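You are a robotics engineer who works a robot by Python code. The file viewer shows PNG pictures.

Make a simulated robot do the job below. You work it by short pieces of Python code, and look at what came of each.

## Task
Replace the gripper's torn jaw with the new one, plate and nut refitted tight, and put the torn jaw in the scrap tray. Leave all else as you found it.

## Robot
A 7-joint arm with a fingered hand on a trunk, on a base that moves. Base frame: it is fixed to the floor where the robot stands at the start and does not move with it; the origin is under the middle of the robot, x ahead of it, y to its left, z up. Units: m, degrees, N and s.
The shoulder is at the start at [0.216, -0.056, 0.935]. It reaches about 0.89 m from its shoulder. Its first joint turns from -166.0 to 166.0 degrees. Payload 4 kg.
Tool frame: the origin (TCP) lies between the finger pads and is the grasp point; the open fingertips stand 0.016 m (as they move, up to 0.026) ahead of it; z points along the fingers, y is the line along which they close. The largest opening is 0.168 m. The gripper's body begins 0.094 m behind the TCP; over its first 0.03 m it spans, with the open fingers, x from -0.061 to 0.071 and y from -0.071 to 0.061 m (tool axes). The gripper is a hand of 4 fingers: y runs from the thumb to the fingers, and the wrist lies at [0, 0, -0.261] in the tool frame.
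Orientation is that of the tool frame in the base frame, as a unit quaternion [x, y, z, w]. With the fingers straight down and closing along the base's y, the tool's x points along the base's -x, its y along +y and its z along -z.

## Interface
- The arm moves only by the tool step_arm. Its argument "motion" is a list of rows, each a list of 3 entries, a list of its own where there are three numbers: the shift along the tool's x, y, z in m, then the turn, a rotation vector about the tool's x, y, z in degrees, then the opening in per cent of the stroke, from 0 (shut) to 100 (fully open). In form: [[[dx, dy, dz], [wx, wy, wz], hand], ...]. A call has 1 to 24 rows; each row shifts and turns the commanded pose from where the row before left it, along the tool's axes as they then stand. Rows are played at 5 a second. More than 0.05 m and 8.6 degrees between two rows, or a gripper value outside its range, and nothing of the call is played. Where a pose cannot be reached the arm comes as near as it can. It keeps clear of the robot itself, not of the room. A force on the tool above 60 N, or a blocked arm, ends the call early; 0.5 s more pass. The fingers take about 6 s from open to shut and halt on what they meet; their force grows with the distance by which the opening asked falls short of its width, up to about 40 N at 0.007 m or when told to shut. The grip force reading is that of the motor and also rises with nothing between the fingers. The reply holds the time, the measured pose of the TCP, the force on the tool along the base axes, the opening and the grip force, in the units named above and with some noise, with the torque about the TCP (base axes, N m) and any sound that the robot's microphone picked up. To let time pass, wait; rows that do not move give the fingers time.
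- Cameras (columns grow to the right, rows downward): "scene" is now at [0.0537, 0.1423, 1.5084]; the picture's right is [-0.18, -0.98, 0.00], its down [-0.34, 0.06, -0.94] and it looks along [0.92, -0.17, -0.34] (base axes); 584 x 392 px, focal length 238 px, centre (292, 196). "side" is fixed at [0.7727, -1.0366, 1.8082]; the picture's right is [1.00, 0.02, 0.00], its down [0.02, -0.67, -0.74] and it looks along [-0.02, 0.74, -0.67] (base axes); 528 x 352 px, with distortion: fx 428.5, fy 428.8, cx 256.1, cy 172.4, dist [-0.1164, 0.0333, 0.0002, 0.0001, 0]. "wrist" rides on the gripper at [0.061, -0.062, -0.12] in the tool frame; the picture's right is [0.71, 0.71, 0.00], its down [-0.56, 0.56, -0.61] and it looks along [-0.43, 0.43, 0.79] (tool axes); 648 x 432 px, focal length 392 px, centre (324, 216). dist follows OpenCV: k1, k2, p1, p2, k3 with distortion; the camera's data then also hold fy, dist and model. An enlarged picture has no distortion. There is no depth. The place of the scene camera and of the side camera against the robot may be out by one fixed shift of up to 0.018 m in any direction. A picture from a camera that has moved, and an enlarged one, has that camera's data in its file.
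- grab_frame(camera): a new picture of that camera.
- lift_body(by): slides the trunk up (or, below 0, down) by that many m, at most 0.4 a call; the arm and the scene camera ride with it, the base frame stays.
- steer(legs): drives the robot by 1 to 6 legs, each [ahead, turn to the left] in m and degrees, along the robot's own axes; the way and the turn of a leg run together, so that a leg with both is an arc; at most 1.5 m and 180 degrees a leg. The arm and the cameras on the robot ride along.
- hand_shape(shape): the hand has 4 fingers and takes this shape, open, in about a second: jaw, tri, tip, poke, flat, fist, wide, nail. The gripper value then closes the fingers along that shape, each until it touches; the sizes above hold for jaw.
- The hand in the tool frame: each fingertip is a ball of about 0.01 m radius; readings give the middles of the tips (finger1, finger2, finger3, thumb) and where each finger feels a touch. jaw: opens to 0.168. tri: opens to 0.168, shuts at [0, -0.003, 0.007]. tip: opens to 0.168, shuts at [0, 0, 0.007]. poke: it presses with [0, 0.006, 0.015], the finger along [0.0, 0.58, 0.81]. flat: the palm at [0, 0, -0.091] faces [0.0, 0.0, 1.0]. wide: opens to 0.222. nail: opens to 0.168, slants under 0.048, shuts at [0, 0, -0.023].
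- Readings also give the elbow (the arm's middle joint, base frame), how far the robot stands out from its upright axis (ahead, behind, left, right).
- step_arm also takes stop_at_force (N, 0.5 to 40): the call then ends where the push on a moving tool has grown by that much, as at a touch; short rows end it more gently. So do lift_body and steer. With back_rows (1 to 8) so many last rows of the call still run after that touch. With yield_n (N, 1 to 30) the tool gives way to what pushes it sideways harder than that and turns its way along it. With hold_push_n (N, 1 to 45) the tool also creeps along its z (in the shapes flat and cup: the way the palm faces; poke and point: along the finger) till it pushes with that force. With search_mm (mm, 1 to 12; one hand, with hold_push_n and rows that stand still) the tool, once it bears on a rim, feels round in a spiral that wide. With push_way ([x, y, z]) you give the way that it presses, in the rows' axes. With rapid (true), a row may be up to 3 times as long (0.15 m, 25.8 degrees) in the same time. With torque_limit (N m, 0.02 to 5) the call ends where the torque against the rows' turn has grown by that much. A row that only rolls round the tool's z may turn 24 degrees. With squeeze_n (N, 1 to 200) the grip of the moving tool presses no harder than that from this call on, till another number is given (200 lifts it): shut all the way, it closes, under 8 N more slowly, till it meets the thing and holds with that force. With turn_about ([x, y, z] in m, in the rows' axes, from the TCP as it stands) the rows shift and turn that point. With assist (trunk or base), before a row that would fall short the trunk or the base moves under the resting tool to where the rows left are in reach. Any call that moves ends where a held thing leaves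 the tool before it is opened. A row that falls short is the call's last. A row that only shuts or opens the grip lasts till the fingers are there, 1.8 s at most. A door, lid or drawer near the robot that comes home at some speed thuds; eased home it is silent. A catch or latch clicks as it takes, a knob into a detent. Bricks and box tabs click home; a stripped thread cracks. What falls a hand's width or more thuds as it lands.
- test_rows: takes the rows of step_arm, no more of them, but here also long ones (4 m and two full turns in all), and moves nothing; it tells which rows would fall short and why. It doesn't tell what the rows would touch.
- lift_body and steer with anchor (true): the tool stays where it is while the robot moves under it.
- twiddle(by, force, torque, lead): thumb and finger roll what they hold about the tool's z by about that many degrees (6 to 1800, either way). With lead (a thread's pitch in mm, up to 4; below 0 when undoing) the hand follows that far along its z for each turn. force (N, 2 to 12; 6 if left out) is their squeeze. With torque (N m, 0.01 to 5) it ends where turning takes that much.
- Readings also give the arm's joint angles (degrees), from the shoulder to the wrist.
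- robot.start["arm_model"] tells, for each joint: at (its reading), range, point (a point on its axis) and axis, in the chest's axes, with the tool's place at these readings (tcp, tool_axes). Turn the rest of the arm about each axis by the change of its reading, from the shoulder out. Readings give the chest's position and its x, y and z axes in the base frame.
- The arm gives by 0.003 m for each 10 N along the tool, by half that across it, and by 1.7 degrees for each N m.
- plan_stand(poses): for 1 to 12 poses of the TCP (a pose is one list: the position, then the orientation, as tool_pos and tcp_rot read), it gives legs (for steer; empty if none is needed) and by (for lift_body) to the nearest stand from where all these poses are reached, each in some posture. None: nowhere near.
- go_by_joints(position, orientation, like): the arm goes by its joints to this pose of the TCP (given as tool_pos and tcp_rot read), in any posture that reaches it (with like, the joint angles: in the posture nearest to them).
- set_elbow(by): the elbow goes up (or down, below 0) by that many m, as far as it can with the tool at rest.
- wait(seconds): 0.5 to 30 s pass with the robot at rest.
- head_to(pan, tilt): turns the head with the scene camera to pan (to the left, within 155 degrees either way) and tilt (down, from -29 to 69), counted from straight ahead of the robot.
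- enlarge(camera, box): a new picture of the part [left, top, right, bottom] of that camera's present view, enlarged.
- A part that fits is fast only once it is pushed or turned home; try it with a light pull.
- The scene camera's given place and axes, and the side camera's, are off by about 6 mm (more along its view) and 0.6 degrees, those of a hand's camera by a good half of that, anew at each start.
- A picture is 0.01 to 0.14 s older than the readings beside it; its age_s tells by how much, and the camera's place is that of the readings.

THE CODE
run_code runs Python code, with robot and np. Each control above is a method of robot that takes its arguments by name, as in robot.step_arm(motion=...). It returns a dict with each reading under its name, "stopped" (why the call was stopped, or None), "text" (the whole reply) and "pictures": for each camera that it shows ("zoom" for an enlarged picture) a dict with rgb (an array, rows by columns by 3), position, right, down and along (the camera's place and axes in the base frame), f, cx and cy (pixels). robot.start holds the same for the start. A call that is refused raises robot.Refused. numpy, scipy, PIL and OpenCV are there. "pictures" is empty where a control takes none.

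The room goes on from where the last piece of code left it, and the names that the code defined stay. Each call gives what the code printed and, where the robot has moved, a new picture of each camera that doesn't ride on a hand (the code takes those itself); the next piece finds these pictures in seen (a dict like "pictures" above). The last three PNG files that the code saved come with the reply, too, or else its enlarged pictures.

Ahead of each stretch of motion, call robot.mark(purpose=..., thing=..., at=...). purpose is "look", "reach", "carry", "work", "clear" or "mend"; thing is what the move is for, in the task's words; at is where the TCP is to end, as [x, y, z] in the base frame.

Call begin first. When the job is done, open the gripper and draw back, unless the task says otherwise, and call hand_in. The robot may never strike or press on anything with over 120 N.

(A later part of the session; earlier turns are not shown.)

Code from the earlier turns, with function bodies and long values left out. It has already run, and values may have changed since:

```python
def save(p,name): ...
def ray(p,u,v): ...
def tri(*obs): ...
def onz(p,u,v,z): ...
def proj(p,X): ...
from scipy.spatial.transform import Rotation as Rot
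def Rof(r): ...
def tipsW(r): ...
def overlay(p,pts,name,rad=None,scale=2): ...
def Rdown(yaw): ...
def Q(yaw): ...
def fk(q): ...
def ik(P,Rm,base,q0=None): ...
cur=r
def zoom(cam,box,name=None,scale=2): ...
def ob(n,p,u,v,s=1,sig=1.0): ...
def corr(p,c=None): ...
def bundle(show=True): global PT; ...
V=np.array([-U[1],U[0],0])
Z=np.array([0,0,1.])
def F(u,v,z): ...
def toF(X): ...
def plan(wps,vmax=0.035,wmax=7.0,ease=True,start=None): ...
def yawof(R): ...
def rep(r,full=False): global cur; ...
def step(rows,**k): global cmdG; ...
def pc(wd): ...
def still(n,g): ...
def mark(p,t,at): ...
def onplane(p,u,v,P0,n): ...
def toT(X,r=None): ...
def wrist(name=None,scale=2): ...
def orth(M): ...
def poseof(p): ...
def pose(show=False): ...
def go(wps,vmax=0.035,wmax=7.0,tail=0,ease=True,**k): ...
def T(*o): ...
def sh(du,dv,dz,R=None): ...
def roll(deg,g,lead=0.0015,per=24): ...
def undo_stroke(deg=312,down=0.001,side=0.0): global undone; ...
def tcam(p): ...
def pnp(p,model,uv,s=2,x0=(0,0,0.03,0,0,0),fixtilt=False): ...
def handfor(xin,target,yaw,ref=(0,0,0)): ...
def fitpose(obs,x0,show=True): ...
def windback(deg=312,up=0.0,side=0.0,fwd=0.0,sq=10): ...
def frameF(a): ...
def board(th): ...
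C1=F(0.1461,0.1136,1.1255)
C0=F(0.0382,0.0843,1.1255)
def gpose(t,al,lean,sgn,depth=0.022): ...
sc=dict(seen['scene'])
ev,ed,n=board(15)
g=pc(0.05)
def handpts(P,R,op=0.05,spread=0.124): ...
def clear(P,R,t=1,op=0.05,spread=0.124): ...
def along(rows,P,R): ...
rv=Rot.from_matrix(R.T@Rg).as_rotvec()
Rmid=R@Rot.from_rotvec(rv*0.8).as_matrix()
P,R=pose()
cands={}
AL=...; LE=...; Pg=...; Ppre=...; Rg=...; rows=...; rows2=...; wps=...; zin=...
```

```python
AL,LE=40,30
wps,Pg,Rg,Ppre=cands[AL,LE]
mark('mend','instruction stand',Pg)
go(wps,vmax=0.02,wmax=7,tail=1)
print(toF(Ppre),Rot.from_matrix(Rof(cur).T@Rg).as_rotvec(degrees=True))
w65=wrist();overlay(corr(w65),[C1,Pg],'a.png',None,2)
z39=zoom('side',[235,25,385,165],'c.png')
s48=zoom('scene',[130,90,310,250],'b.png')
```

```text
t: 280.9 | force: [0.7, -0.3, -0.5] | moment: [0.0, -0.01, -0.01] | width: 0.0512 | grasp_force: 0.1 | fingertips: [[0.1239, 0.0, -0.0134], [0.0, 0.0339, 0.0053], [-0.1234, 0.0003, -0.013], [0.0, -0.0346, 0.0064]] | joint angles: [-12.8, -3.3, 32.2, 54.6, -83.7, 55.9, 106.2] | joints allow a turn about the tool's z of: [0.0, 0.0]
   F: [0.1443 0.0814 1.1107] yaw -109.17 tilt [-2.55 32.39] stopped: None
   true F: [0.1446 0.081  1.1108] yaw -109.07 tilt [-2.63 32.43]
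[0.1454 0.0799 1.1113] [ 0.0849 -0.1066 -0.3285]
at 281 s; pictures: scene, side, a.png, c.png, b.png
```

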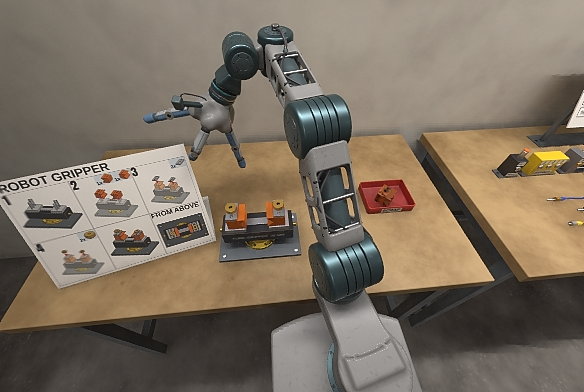

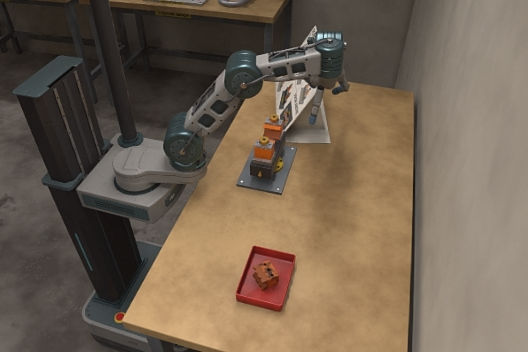

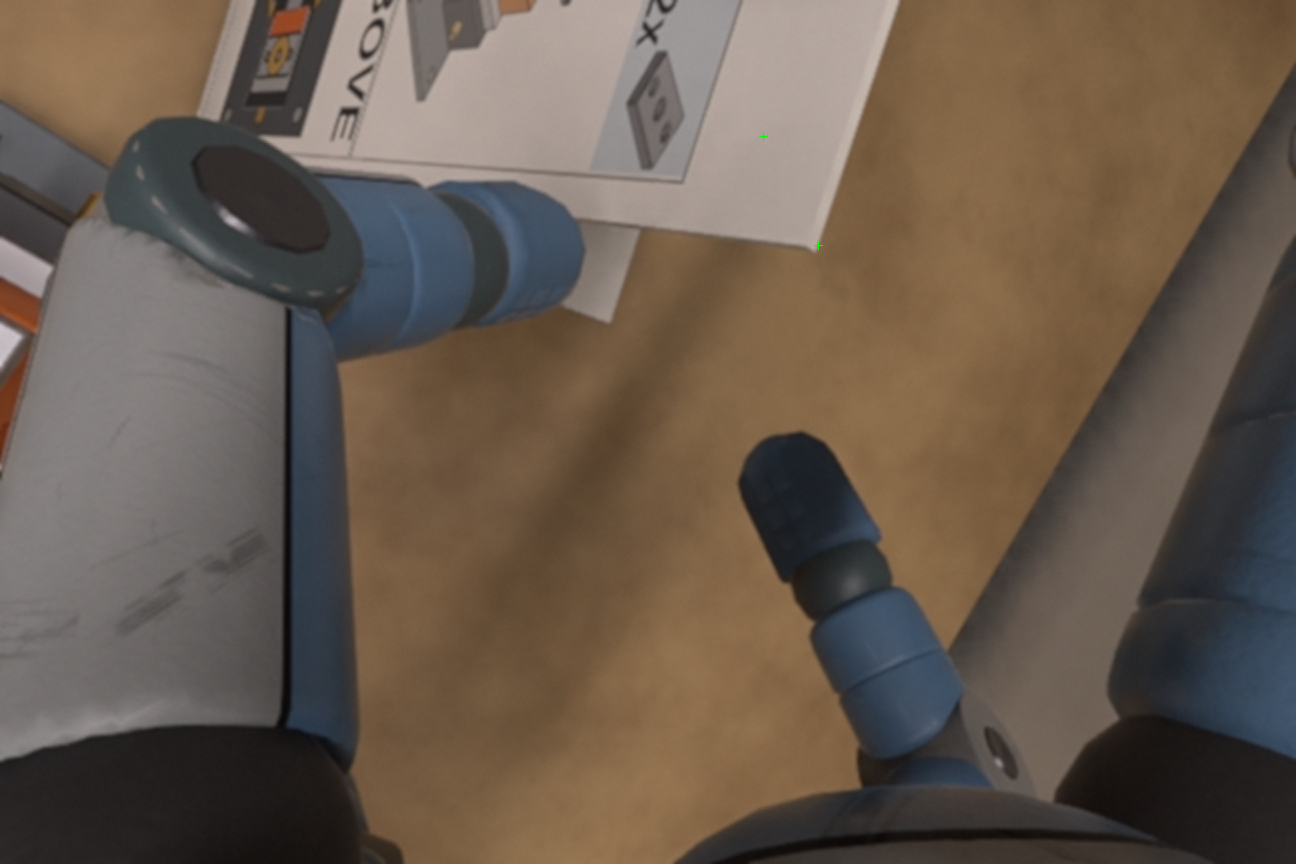

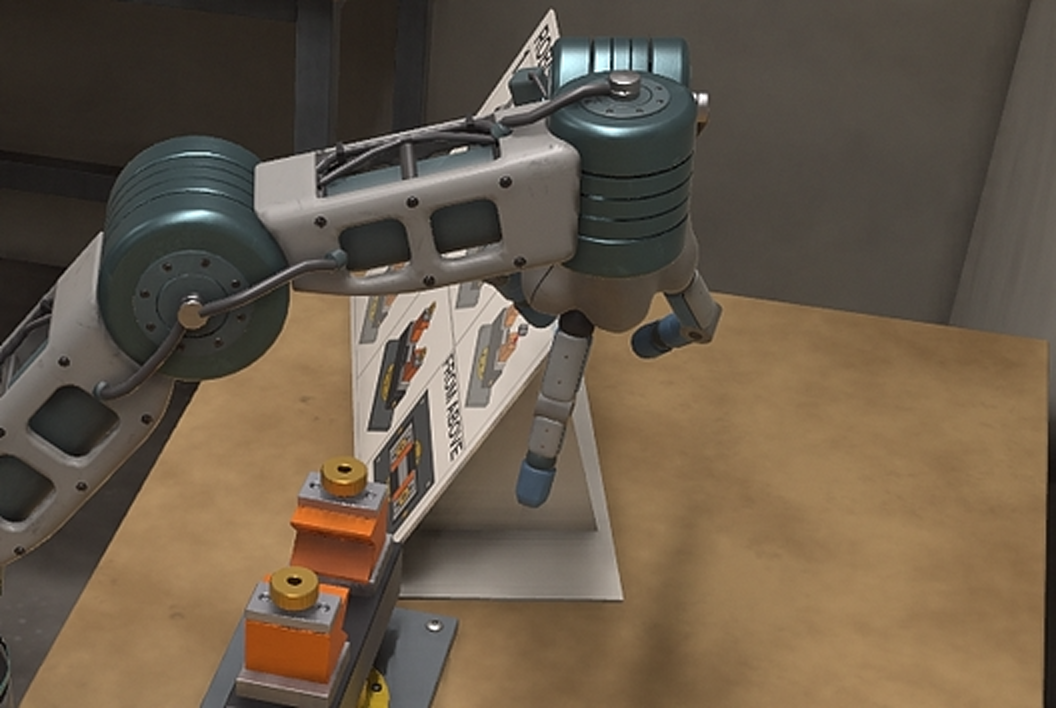

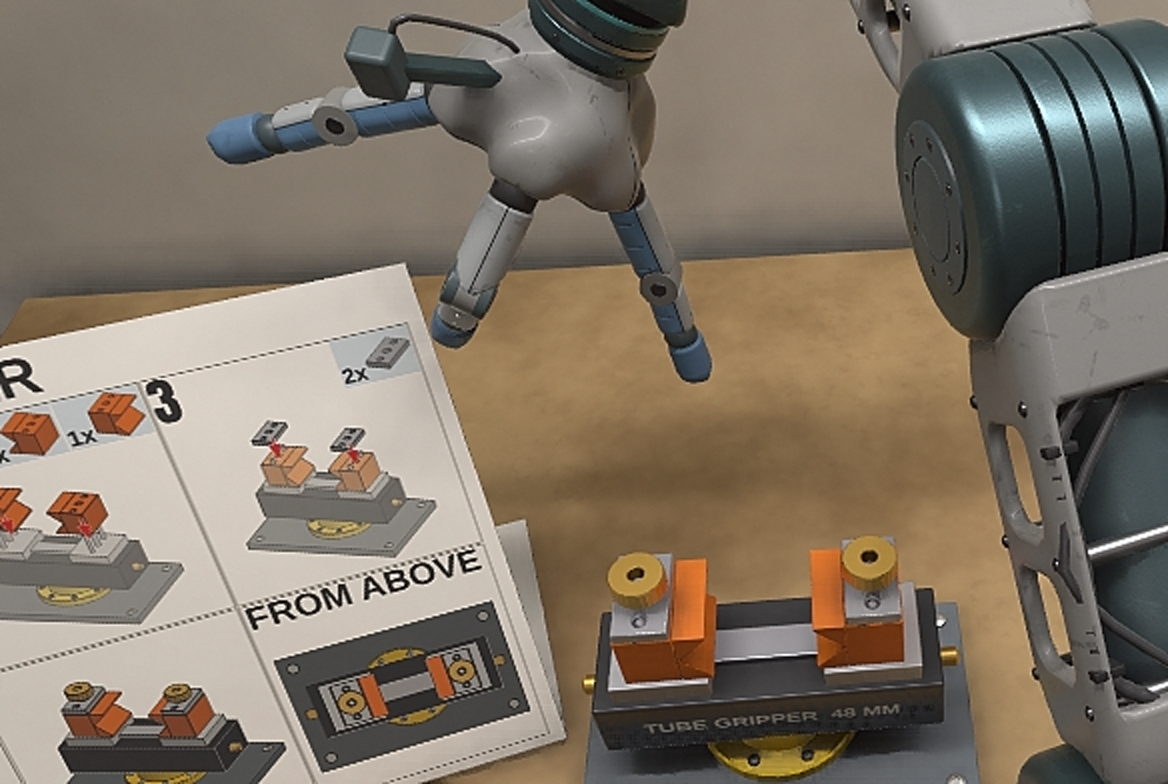

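```python
r=go([(Pg,Rg,pc(0.04))],vmax=0.015,stop_at_force=5)
assert r['stopped'] is None
w66=wrist('c.png',1)
step(still(4,0),squeeze_n=12)
w67=wrist('a.png',2)
s49=zoom('scene',[0,90,300,300],'b.png')
```

```text
t: 283.5 | force: [-0.1, -0.4, 0.6] | moment: [-0.02, 0.01, 0.02] | width: 0.0405 | grasp_force: 0.1 | fingertips: [[0.1239, 0.0, -0.0134], [-0.0013, 0.029, 0.0073], [-0.1234, 0.0003, -0.013], [0.0001, -0.0292, 0.006]] | joint angles: [-20.2, 0.3, 34.5, 50.2, -83.0, 56.6, 109.5] | joints allow a turn about the tool's z of: [0.0, 0.0]
   F: [0.1313 0.1269 1.1106] yaw -108.76 tilt [-2.75 32.31] stopped: None
   true F: [0.1319 0.1271 1.1129] yaw -108.69 tilt [-2.73 32.19]
t: 286.3 | force: [0.0, 1.0, -0.1] | mean force: [-0.16, 0.29, -0.03] | moment: [0.03, 0.1, 0.05] | width: 0.0021 | grasp_force: 11.8 | fingertips: [[0.1011, -0.0001, 0.0038], [0.0002, 0.0081, 0.0064], [-0.1014, 0.0004, 0.0044], [-0.0003, -0.0115, 0.0053]] | touch: [-, [0.0001, 0.0018, 0.0037], -, [-0.0001, -0.0055, 0.0092]] | joint angles: [-20.2, 0.2, 34.7, 50.1, -83.1, 56.5, 109.6] | joints allow a turn about the tool's z of: [0.0, 0.0]
   F: [0.1309 0.127  1.1103] yaw -108.76 tilt [-2.75 32.31] stopped: None
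at 286 s; pictures: scene, side, c.png, a.png, b.png
```

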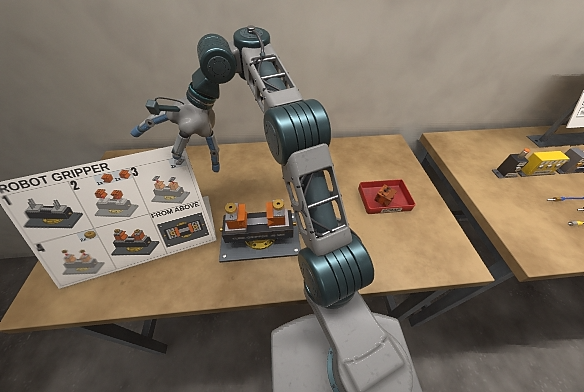

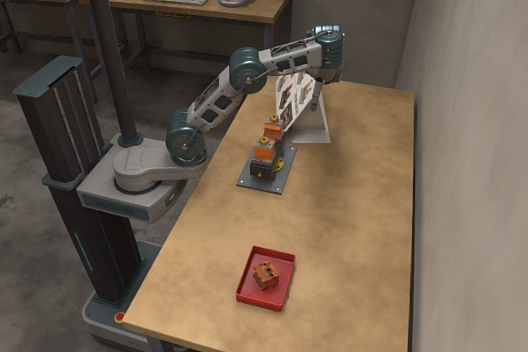

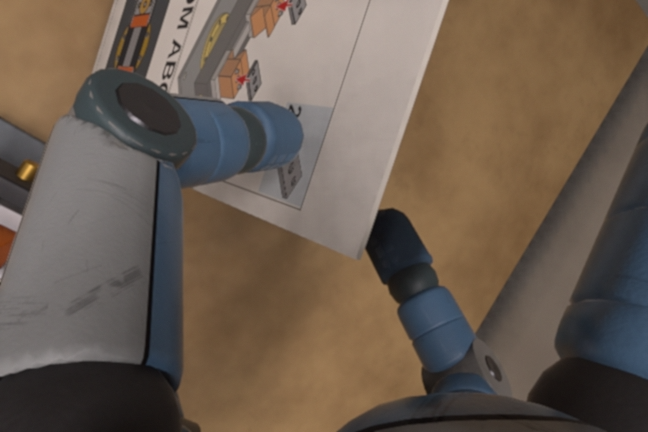

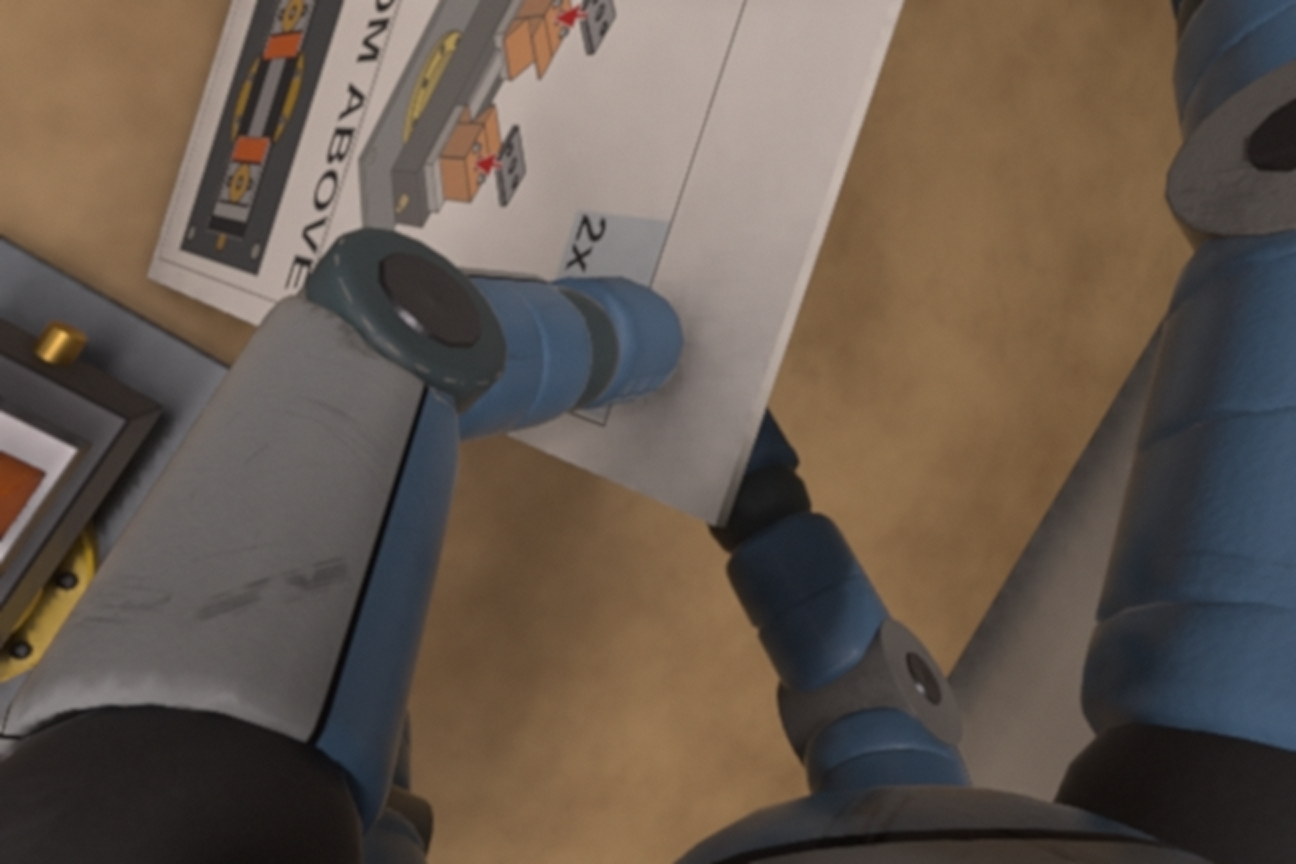

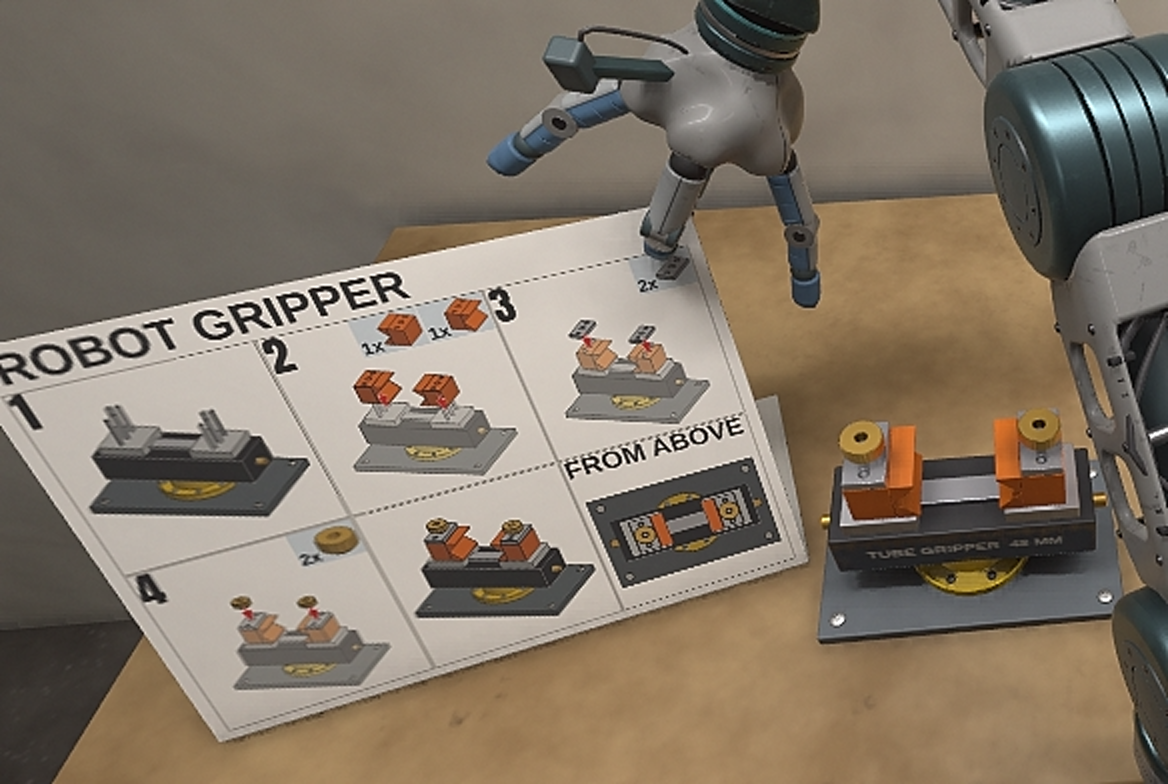

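```python
Rz=lambda a: Rot.from_euler('z',a,degrees=True).as_matrix()
A=np.eye(3)[:2,:2]-Rz(-15)[:2,:2]
cc=np.r_[np.linalg.solve(A,(C0-Rz(-15)@C1)[:2]),0];print('pivot',toF(cc))
Ph,Rh=np.array(cur['tool_pos']),Rof(cur)
def arc(a,dz): return (cc+Rz(a)@(Ph-cc)+dz*Z,Rz(a)@Rh,0.)
mark('mend','instruction stand',arc(-15,0)[0])
rowsA=plan([arc(-0.3,0.005),arc(-2.5,0.005),arc(-5,0.005)],0.005,5,start=(Ph,Rh,0))
rowsB=plan([arc(-7.5,0.005),arc(-10,0.005),arc(-12.5,0.005),arc(-15,0.005)],0.007,5,start=arc(-5,0.005))
t=robot.test_rows(motion=rowsA+rowsB)['text'];print(len(rowsA),len(rowsB),t)
assert t.startswith('every row')
r=step(rowsA,stop_at_force=10)
w68=wrist('a.png',1)
s50=zoom('scene',[0,90,300,300],'b.png')
z40=zoom('side',[225,15,365,155],'c.png',1)
```

```text
pivot [-0.0191  0.5087  0.    ]
9 12 every row is in reach
fingertips at the last pose, as now bent (base frame): [[0.921, 0.259, 1.168], [0.878, 0.189, 1.11], [0.819, 0.126, 1.057], [0.862, 0.2, 1.112]]
t: 288.6 | force: [-0.4, -0.2, -0.4] | moment: [0.02, 0.04, 0.05] | width: 0.0021 | grasp_force: 11.7 | fingertips: [[0.0974, 0.0001, 0.0052], [0.0002, 0.0081, 0.0064], [-0.0969, 0.0002, 0.0047], [-0.0003, -0.0115, 0.0053]] | touch: [-, [0.0, 0.0018, 0.0036], -, [-0.0003, -0.0044, 0.0084]] | joint angles: [-13.3, -12.4, 15.4, 80.0, -57.9, 53.0, 92.0] | joints allow a turn about the tool's z of: [80.0, -300.0]
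   F: [0.0992 0.1165 1.1152] yaw -113.77 tilt [ 0.28 32.25] stopped: None
at 289 s; pictures: scene, side, a.png, b.png, c.png
```

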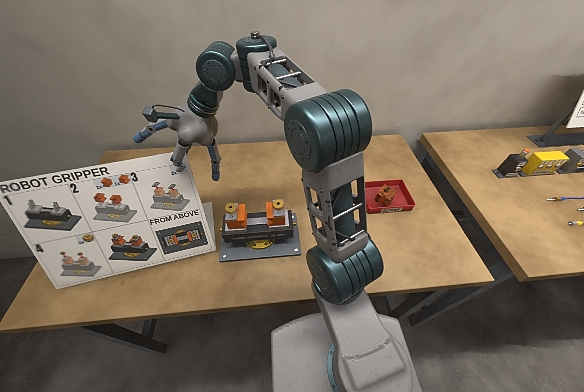

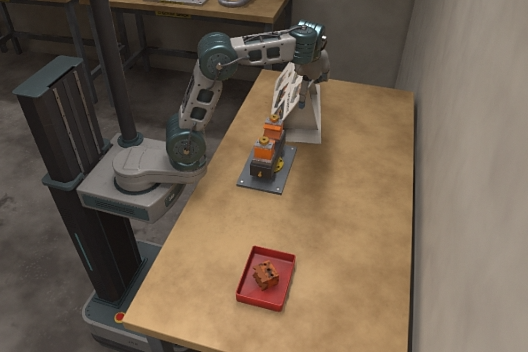

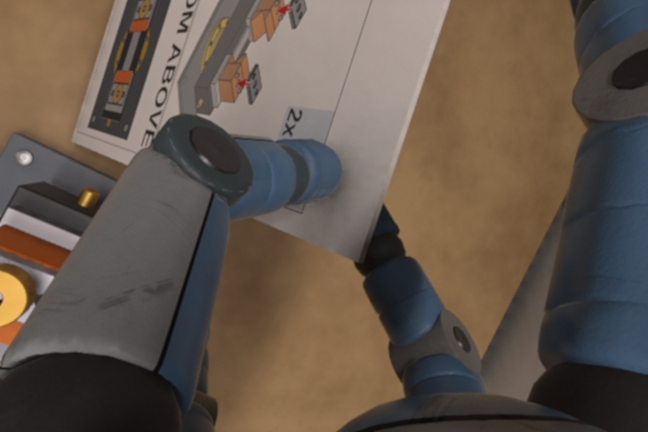

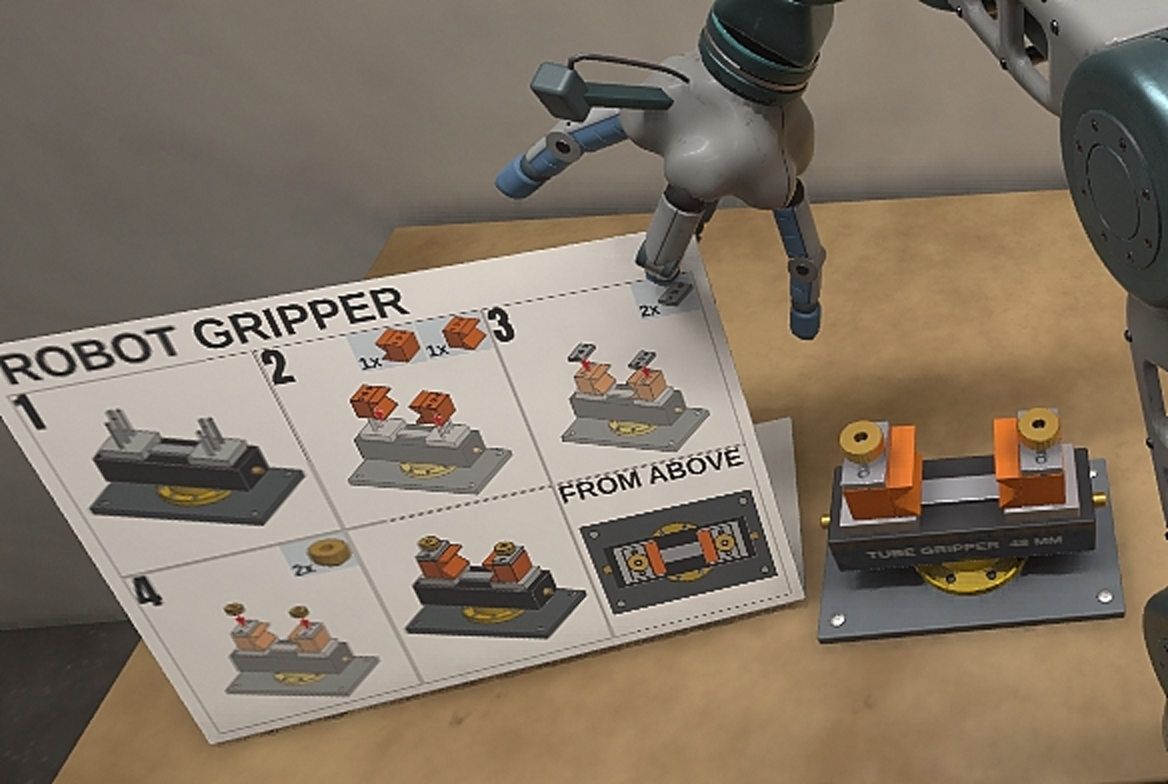

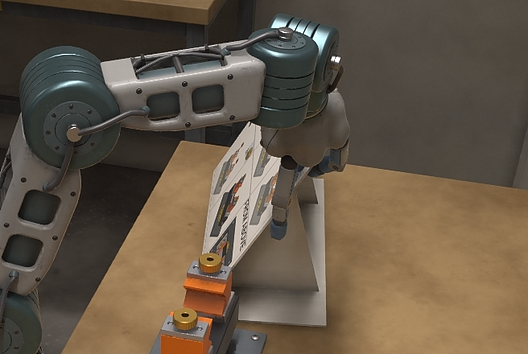

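```python
rowsC=plan([arc(-15,0.0)],0.0025,5,start=arc(-15,0.005),ease=False)
r=step(rowsB+rowsC,stop_at_force=8)
w69=wrist('a.png',1)
s51=zoom('scene',[0,90,300,300])
overlay(corr(s51),[F(-0.1118,0.0859,0.8645),F(-0.1152,0.5019,0.866),F(0.0816,0.0819,0.862),C0],'b.png')
z41=zoom('side',[215,15,375,155],'c.png',1)
```

```text
t: 292.3 | force: [-0.3, -0.1, -0.8] | moment: [0.01, 0.06, 0.08] | width: 0.0022 | grasp_force: 12.2 | fingertips: [[0.0974, 0.0001, 0.0052], [0.0002, 0.0081, 0.0064], [-0.0969, 0.0002, 0.0047], [-0.0003, -0.0115, 0.0053]] | touch: [-, [0.0002, 0.0018, 0.0029], -, [-0.0002, -0.0047, 0.0097]] | joint angles: [-16.9, -16.4, -7.7, 107.9, -38.4, 48.1, 89.0] | joints allow a turn about the tool's z of: [80.0, -260.0]
   F: [0.0299 0.1    1.1098] yaw -123.41 tilt [ 5.62 31.83] stopped: None
at 292 s; pictures: scene, side, a.png, b.png, c.png
```

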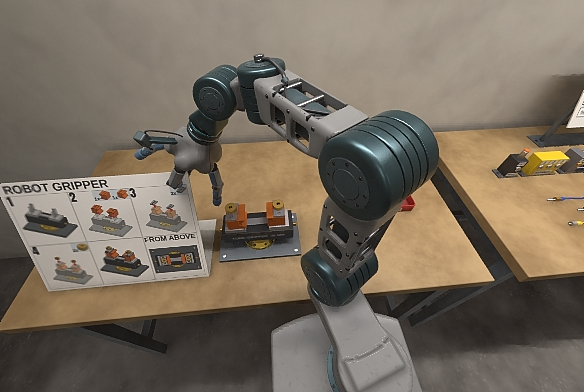

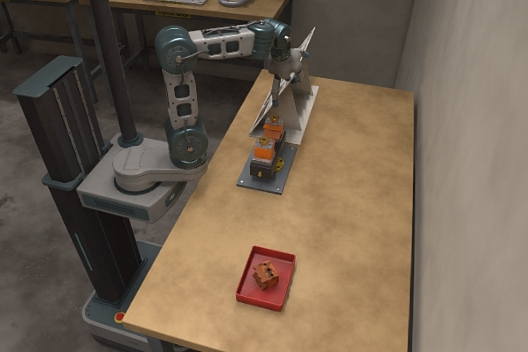

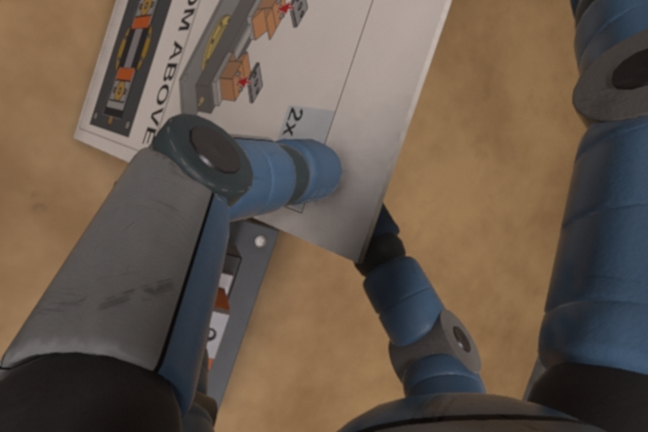

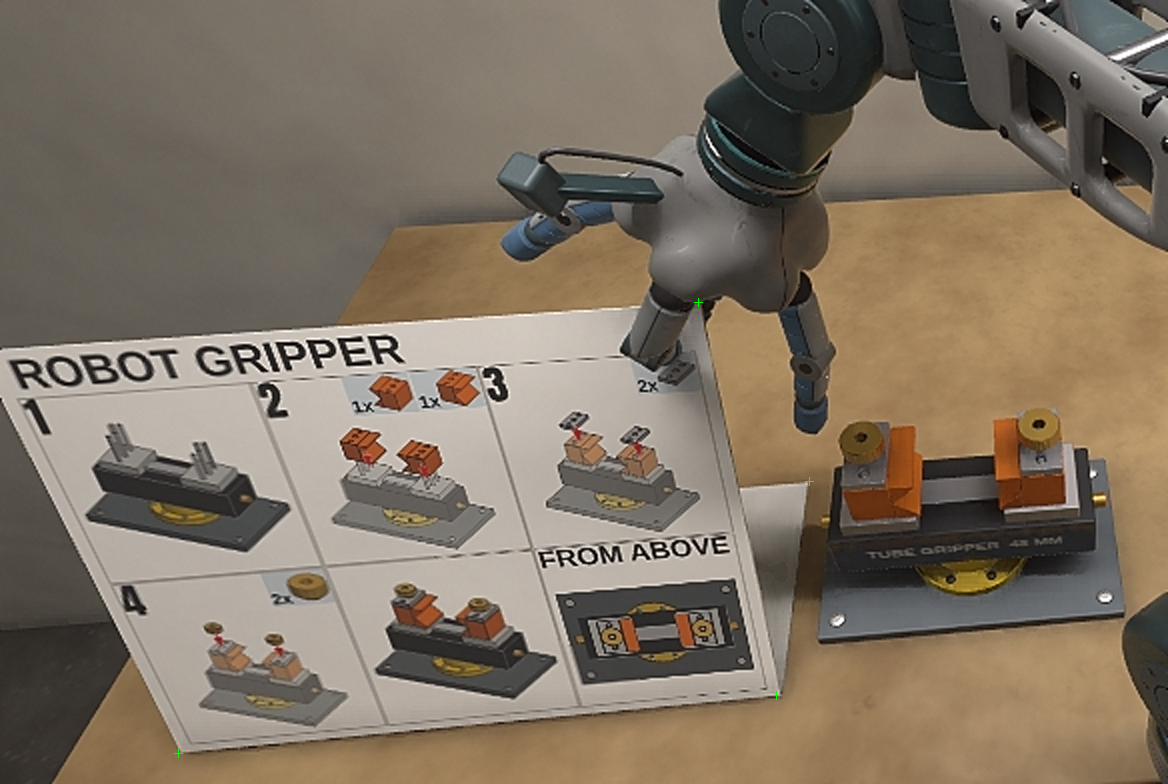

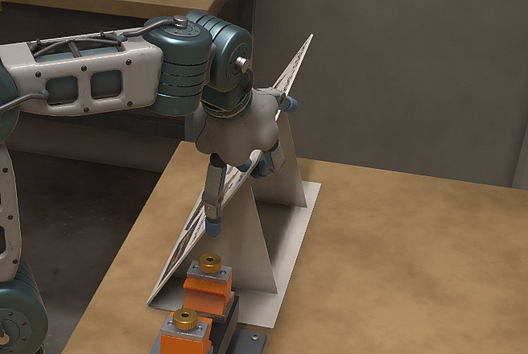

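```python
ev0,ed0,n0=board(0)
g=pc(0.045)
P,R=np.array(cur['tool_pos']),Rof(cur)
Rend=Rot.from_rotvec(0.5*Rot.from_matrix(Rdown(-125)@R.T).as_rotvec()).as_matrix()@R
Pend=F(0.03,-0.17,1.20)
wps=[(P-0.04*ed0-0.02*ev0,R,g),(P-0.075*ed0-0.09*ev0,R,g),(Pend,R,pc(0.09))]
rows=plan(wps,0.025,6,start=(P,R,g))
cl=[clear(*a,t=0,op=0.045) for a in along(rows,P,R)];print(cl)
t=robot.test_rows(motion=rows)['text'];print(t)
mark('clear','instruction stand',Pend)
step(still(2,g))
if t.startswith('every row') and np.min(cl)>8: step(rows)
z42=zoom('side',[215,15,375,155],'c.png',1)
s52=zoom('scene',[0,90,300,300])
overlay(corr(s52),[F(-0.1118,0.0859,0.8645),F(-0.1152,0.5019,0.866),F(0.0816,0.0819,0.862),C0],'b.png')
```

```text
[(13, 24), (13, 42), (16, 55), (30, 64), (51, 73), (72, 81), (94, 84), (116, 87), (139, 93), (161, 104), (175, 117), (190, 134), (207, 152), (216, 160)]
would fall short: row 12, 13 (row 12: joint 5 at its end (1 is at the shoulder); short by 0.019 m and 0.0 degrees; no clear posture reaches the last pose from here; it does with the base 0.1 m ahead and 0.0 to the left; it does with the tool turned by [12.0, -8.0, -1.0] degrees about the base axes; with assist the robot looks for a place from which the rows are in reach)
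fingertips at the last pose, as now bent (base frame): [[0.85, -0.002, 1.252], [0.807, -0.071, 1.196], [0.751, -0.131, 1.144], [0.791, -0.06, 1.198]]
t: 293.7 | force: [0.9, -0.9, -0.4] | mean force: [-0.17, -0.19, -0.24] | moment: [0.0, -0.01, -0.01] | width: 0.044 | grasp_force: 0.2 | fingertips: [[0.1236, -0.0001, -0.0118], [0.0, 0.0322, 0.0072], [-0.1214, 0.0003, -0.0114], [-0.0003, -0.0323, 0.0073]] | joint angles: [-17.0, -16.4, -7.8, 108.0, -38.0, 48.1, 88.8] | joints allow a turn about the tool's z of: [80.0, -260.0]
   F: [0.0298 0.1001 1.1097] yaw -123.46 tilt [ 5.77 31.82] stopped: None
at 294 s; pictures: scene, side, c.png, b.png
```

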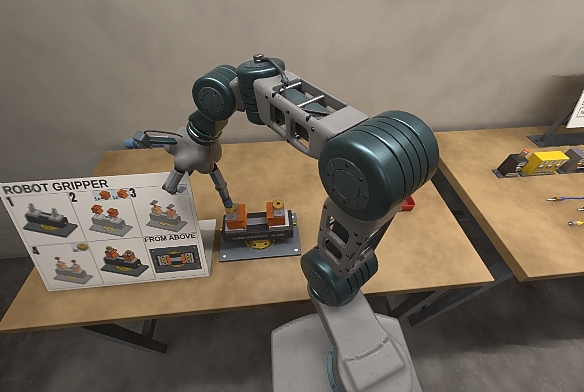

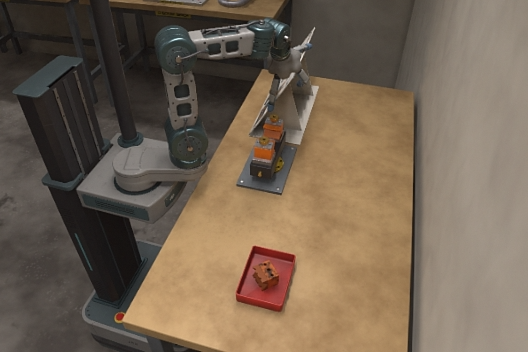

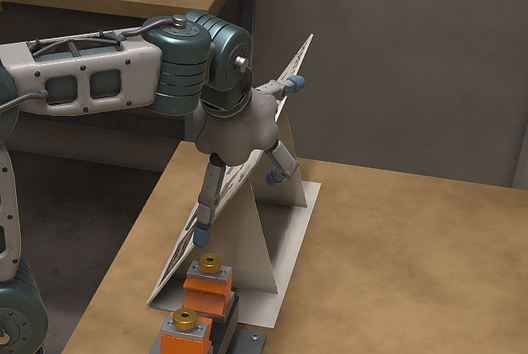

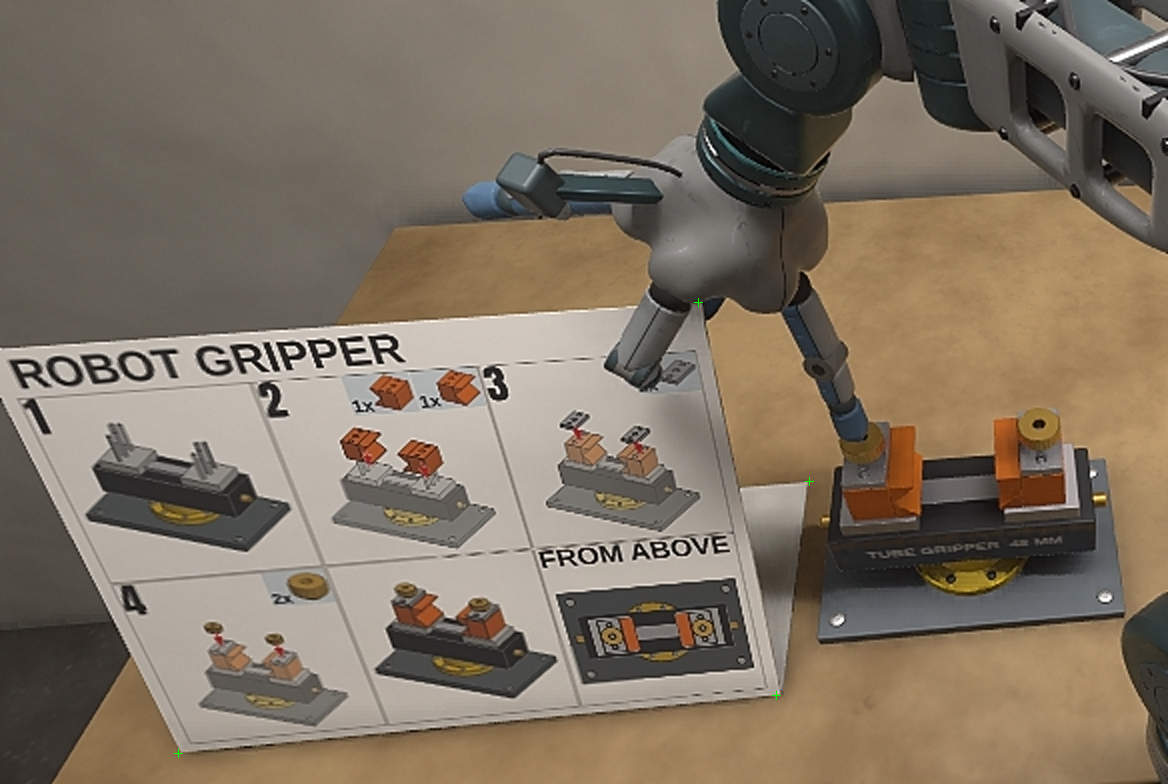

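```python
P,R=np.array(cur['tool_pos']),Rof(cur)
ok=False
for Pend in (F(-0.06,-0.12,1.21),F(-0.06,-0.09,1.20),F(-0.08,-0.07,1.19)):
    wps=[(P-0.04*ed0-0.02*ev0,R,g),(P-0.06*ed0-0.08*ev0,R,g),(Pend,R,100.)]
    rows=plan(wps,0.022,6,start=(P,R,g))
    cl=[clear(*a,t=0,op=rw[2]*0.00168) for a,rw in zip(along(rows,P,R),rows)]
    t=robot.test_rows(motion=rows)['text'];print(cl,t[:120])
    if t.startswith('every row') and np.min(cl)>8: ok=True;break
assert ok
mark('clear','instruction stand',Pend)
step(rows+still(1,100))
z42=zoom('side',[170,15,400,330],'c.png')
s53=zoom('scene',[212,190,308,266],'a.png')
s52=zoom('scene',[0,90,300,300])
overlay(corr(s52),[F(-0.1118,0.0859,0.8645),F(-0.1152,0.5019,0.866),F(0.0816,0.0819,0.862),C0],'b.png')
```

```text
[(13, 23), (13, 39), (14, 51), (23, 57), (40, 63), (81, 69), (101, 74), (120, 80), (126, 85), (135, 91), (146, 101), (159, 113), (174, 128), (190, 144), (198, 152)] every row is in reach
fingertips at the last pose, as now bent (base frame): [[0.785, 0.077, 1.29], [0.754, -0.013, 1.20
t: 297.1 | force: [-0.7, 0.3, 0.0] | moment: [-0.01, -0.04, -0.03] | width: 0.1672 | grasp_force: 0.0 | fingertips: [[0.124, -0.0006, -0.012], [0.0002, 0.0933, 0.0075], [-0.124, 0.0001, -0.0126], [-0.0001, -0.0932, 0.0053]] | joint angles: [41.7, -60.0, -12.8, 88.6, -83.5, 60.1, 125.3] | joints allow a turn about the tool's z of: [40.0, -290.0]
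   F: [-0.0603 -0.1199  1.2112] yaw -123.64 tilt [ 5.89 31.73] stopped: None
at 297 s; pictures: scene, side, c.png, a.png, b.png
```

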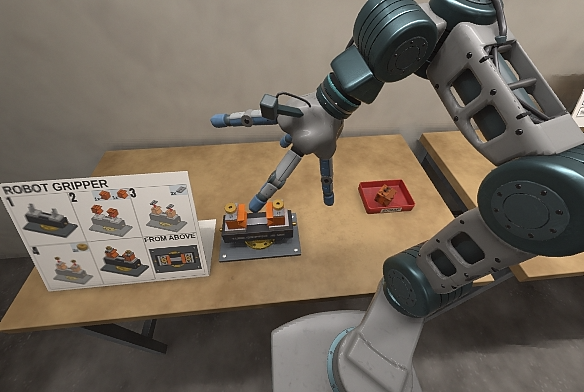

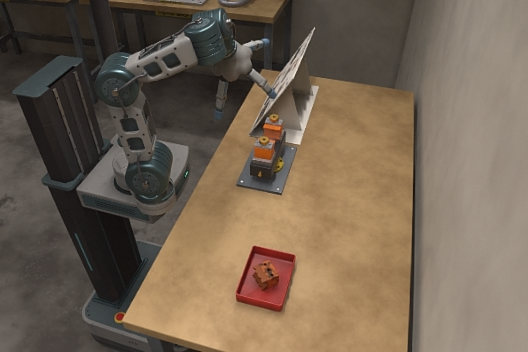

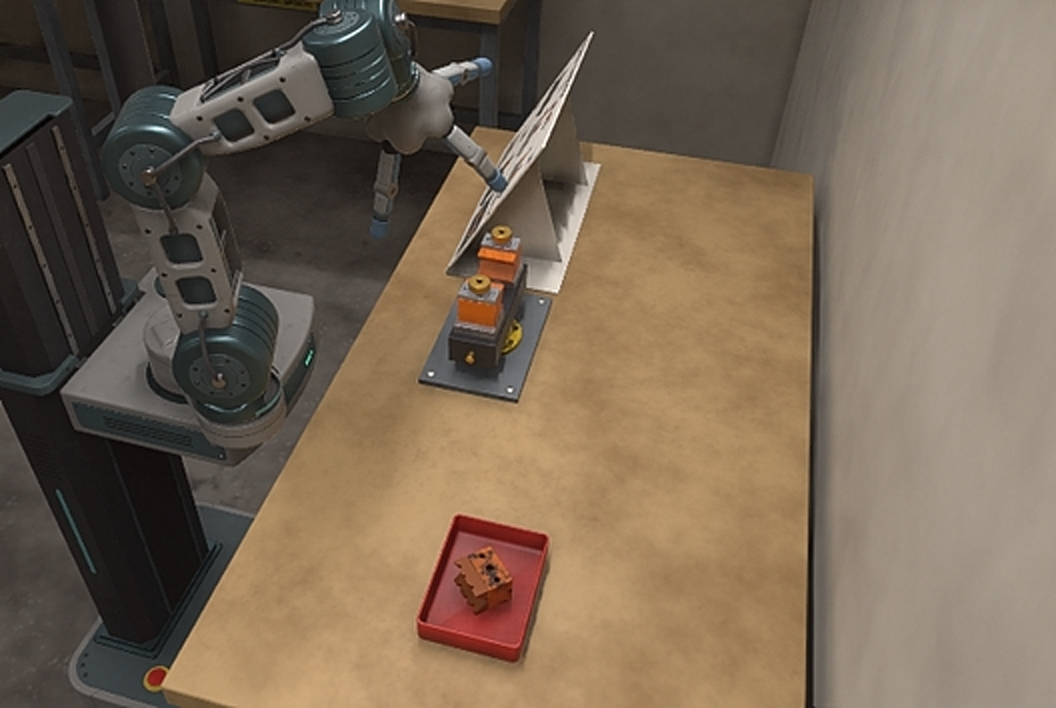

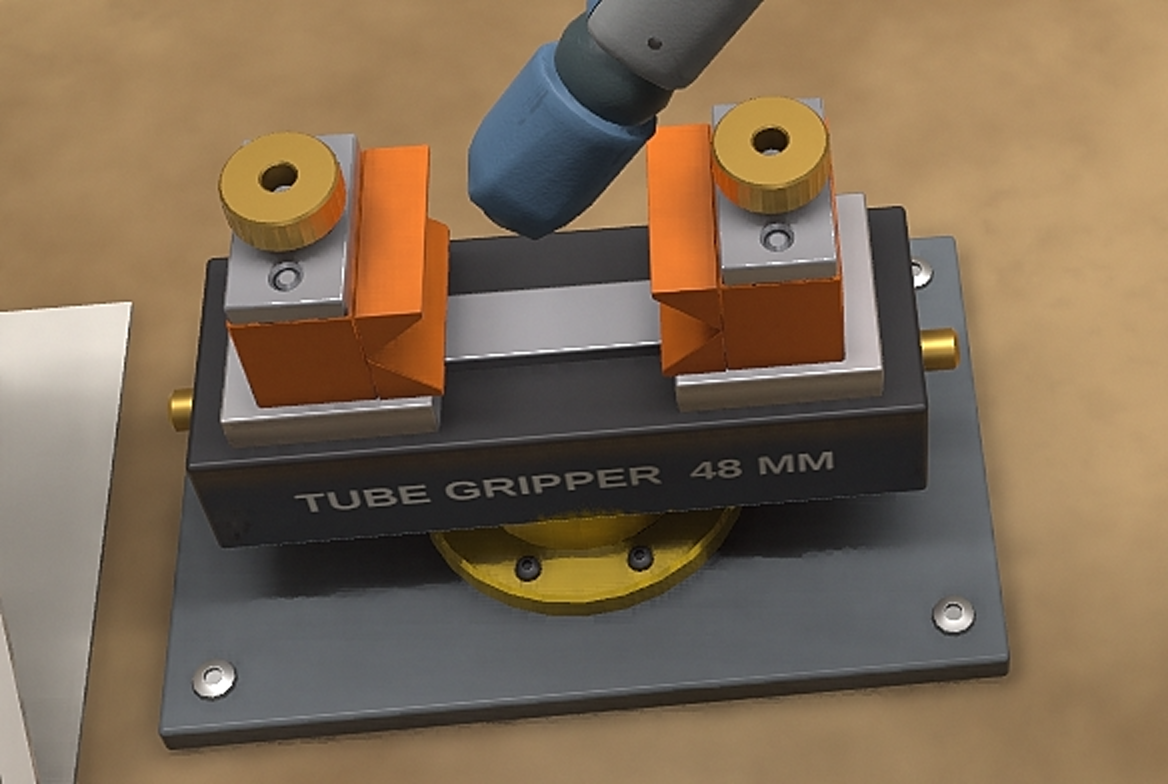

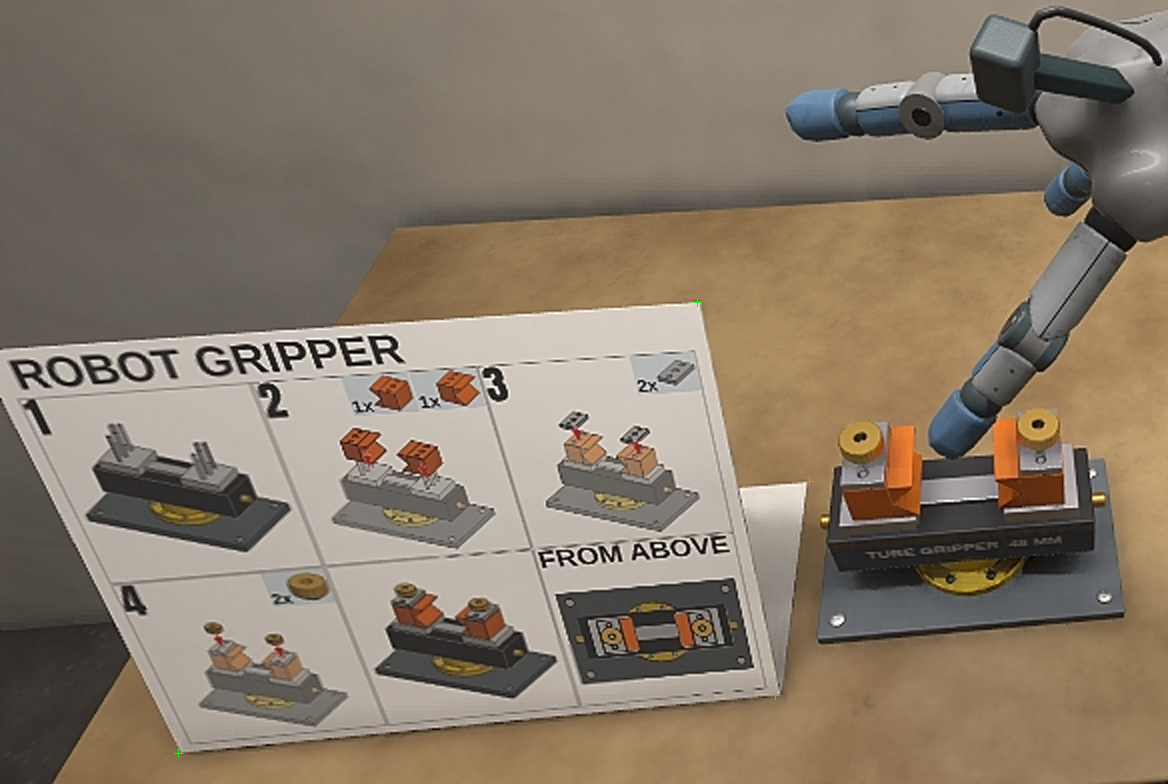

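Request:
hand_in()

```text
Handed in.
```

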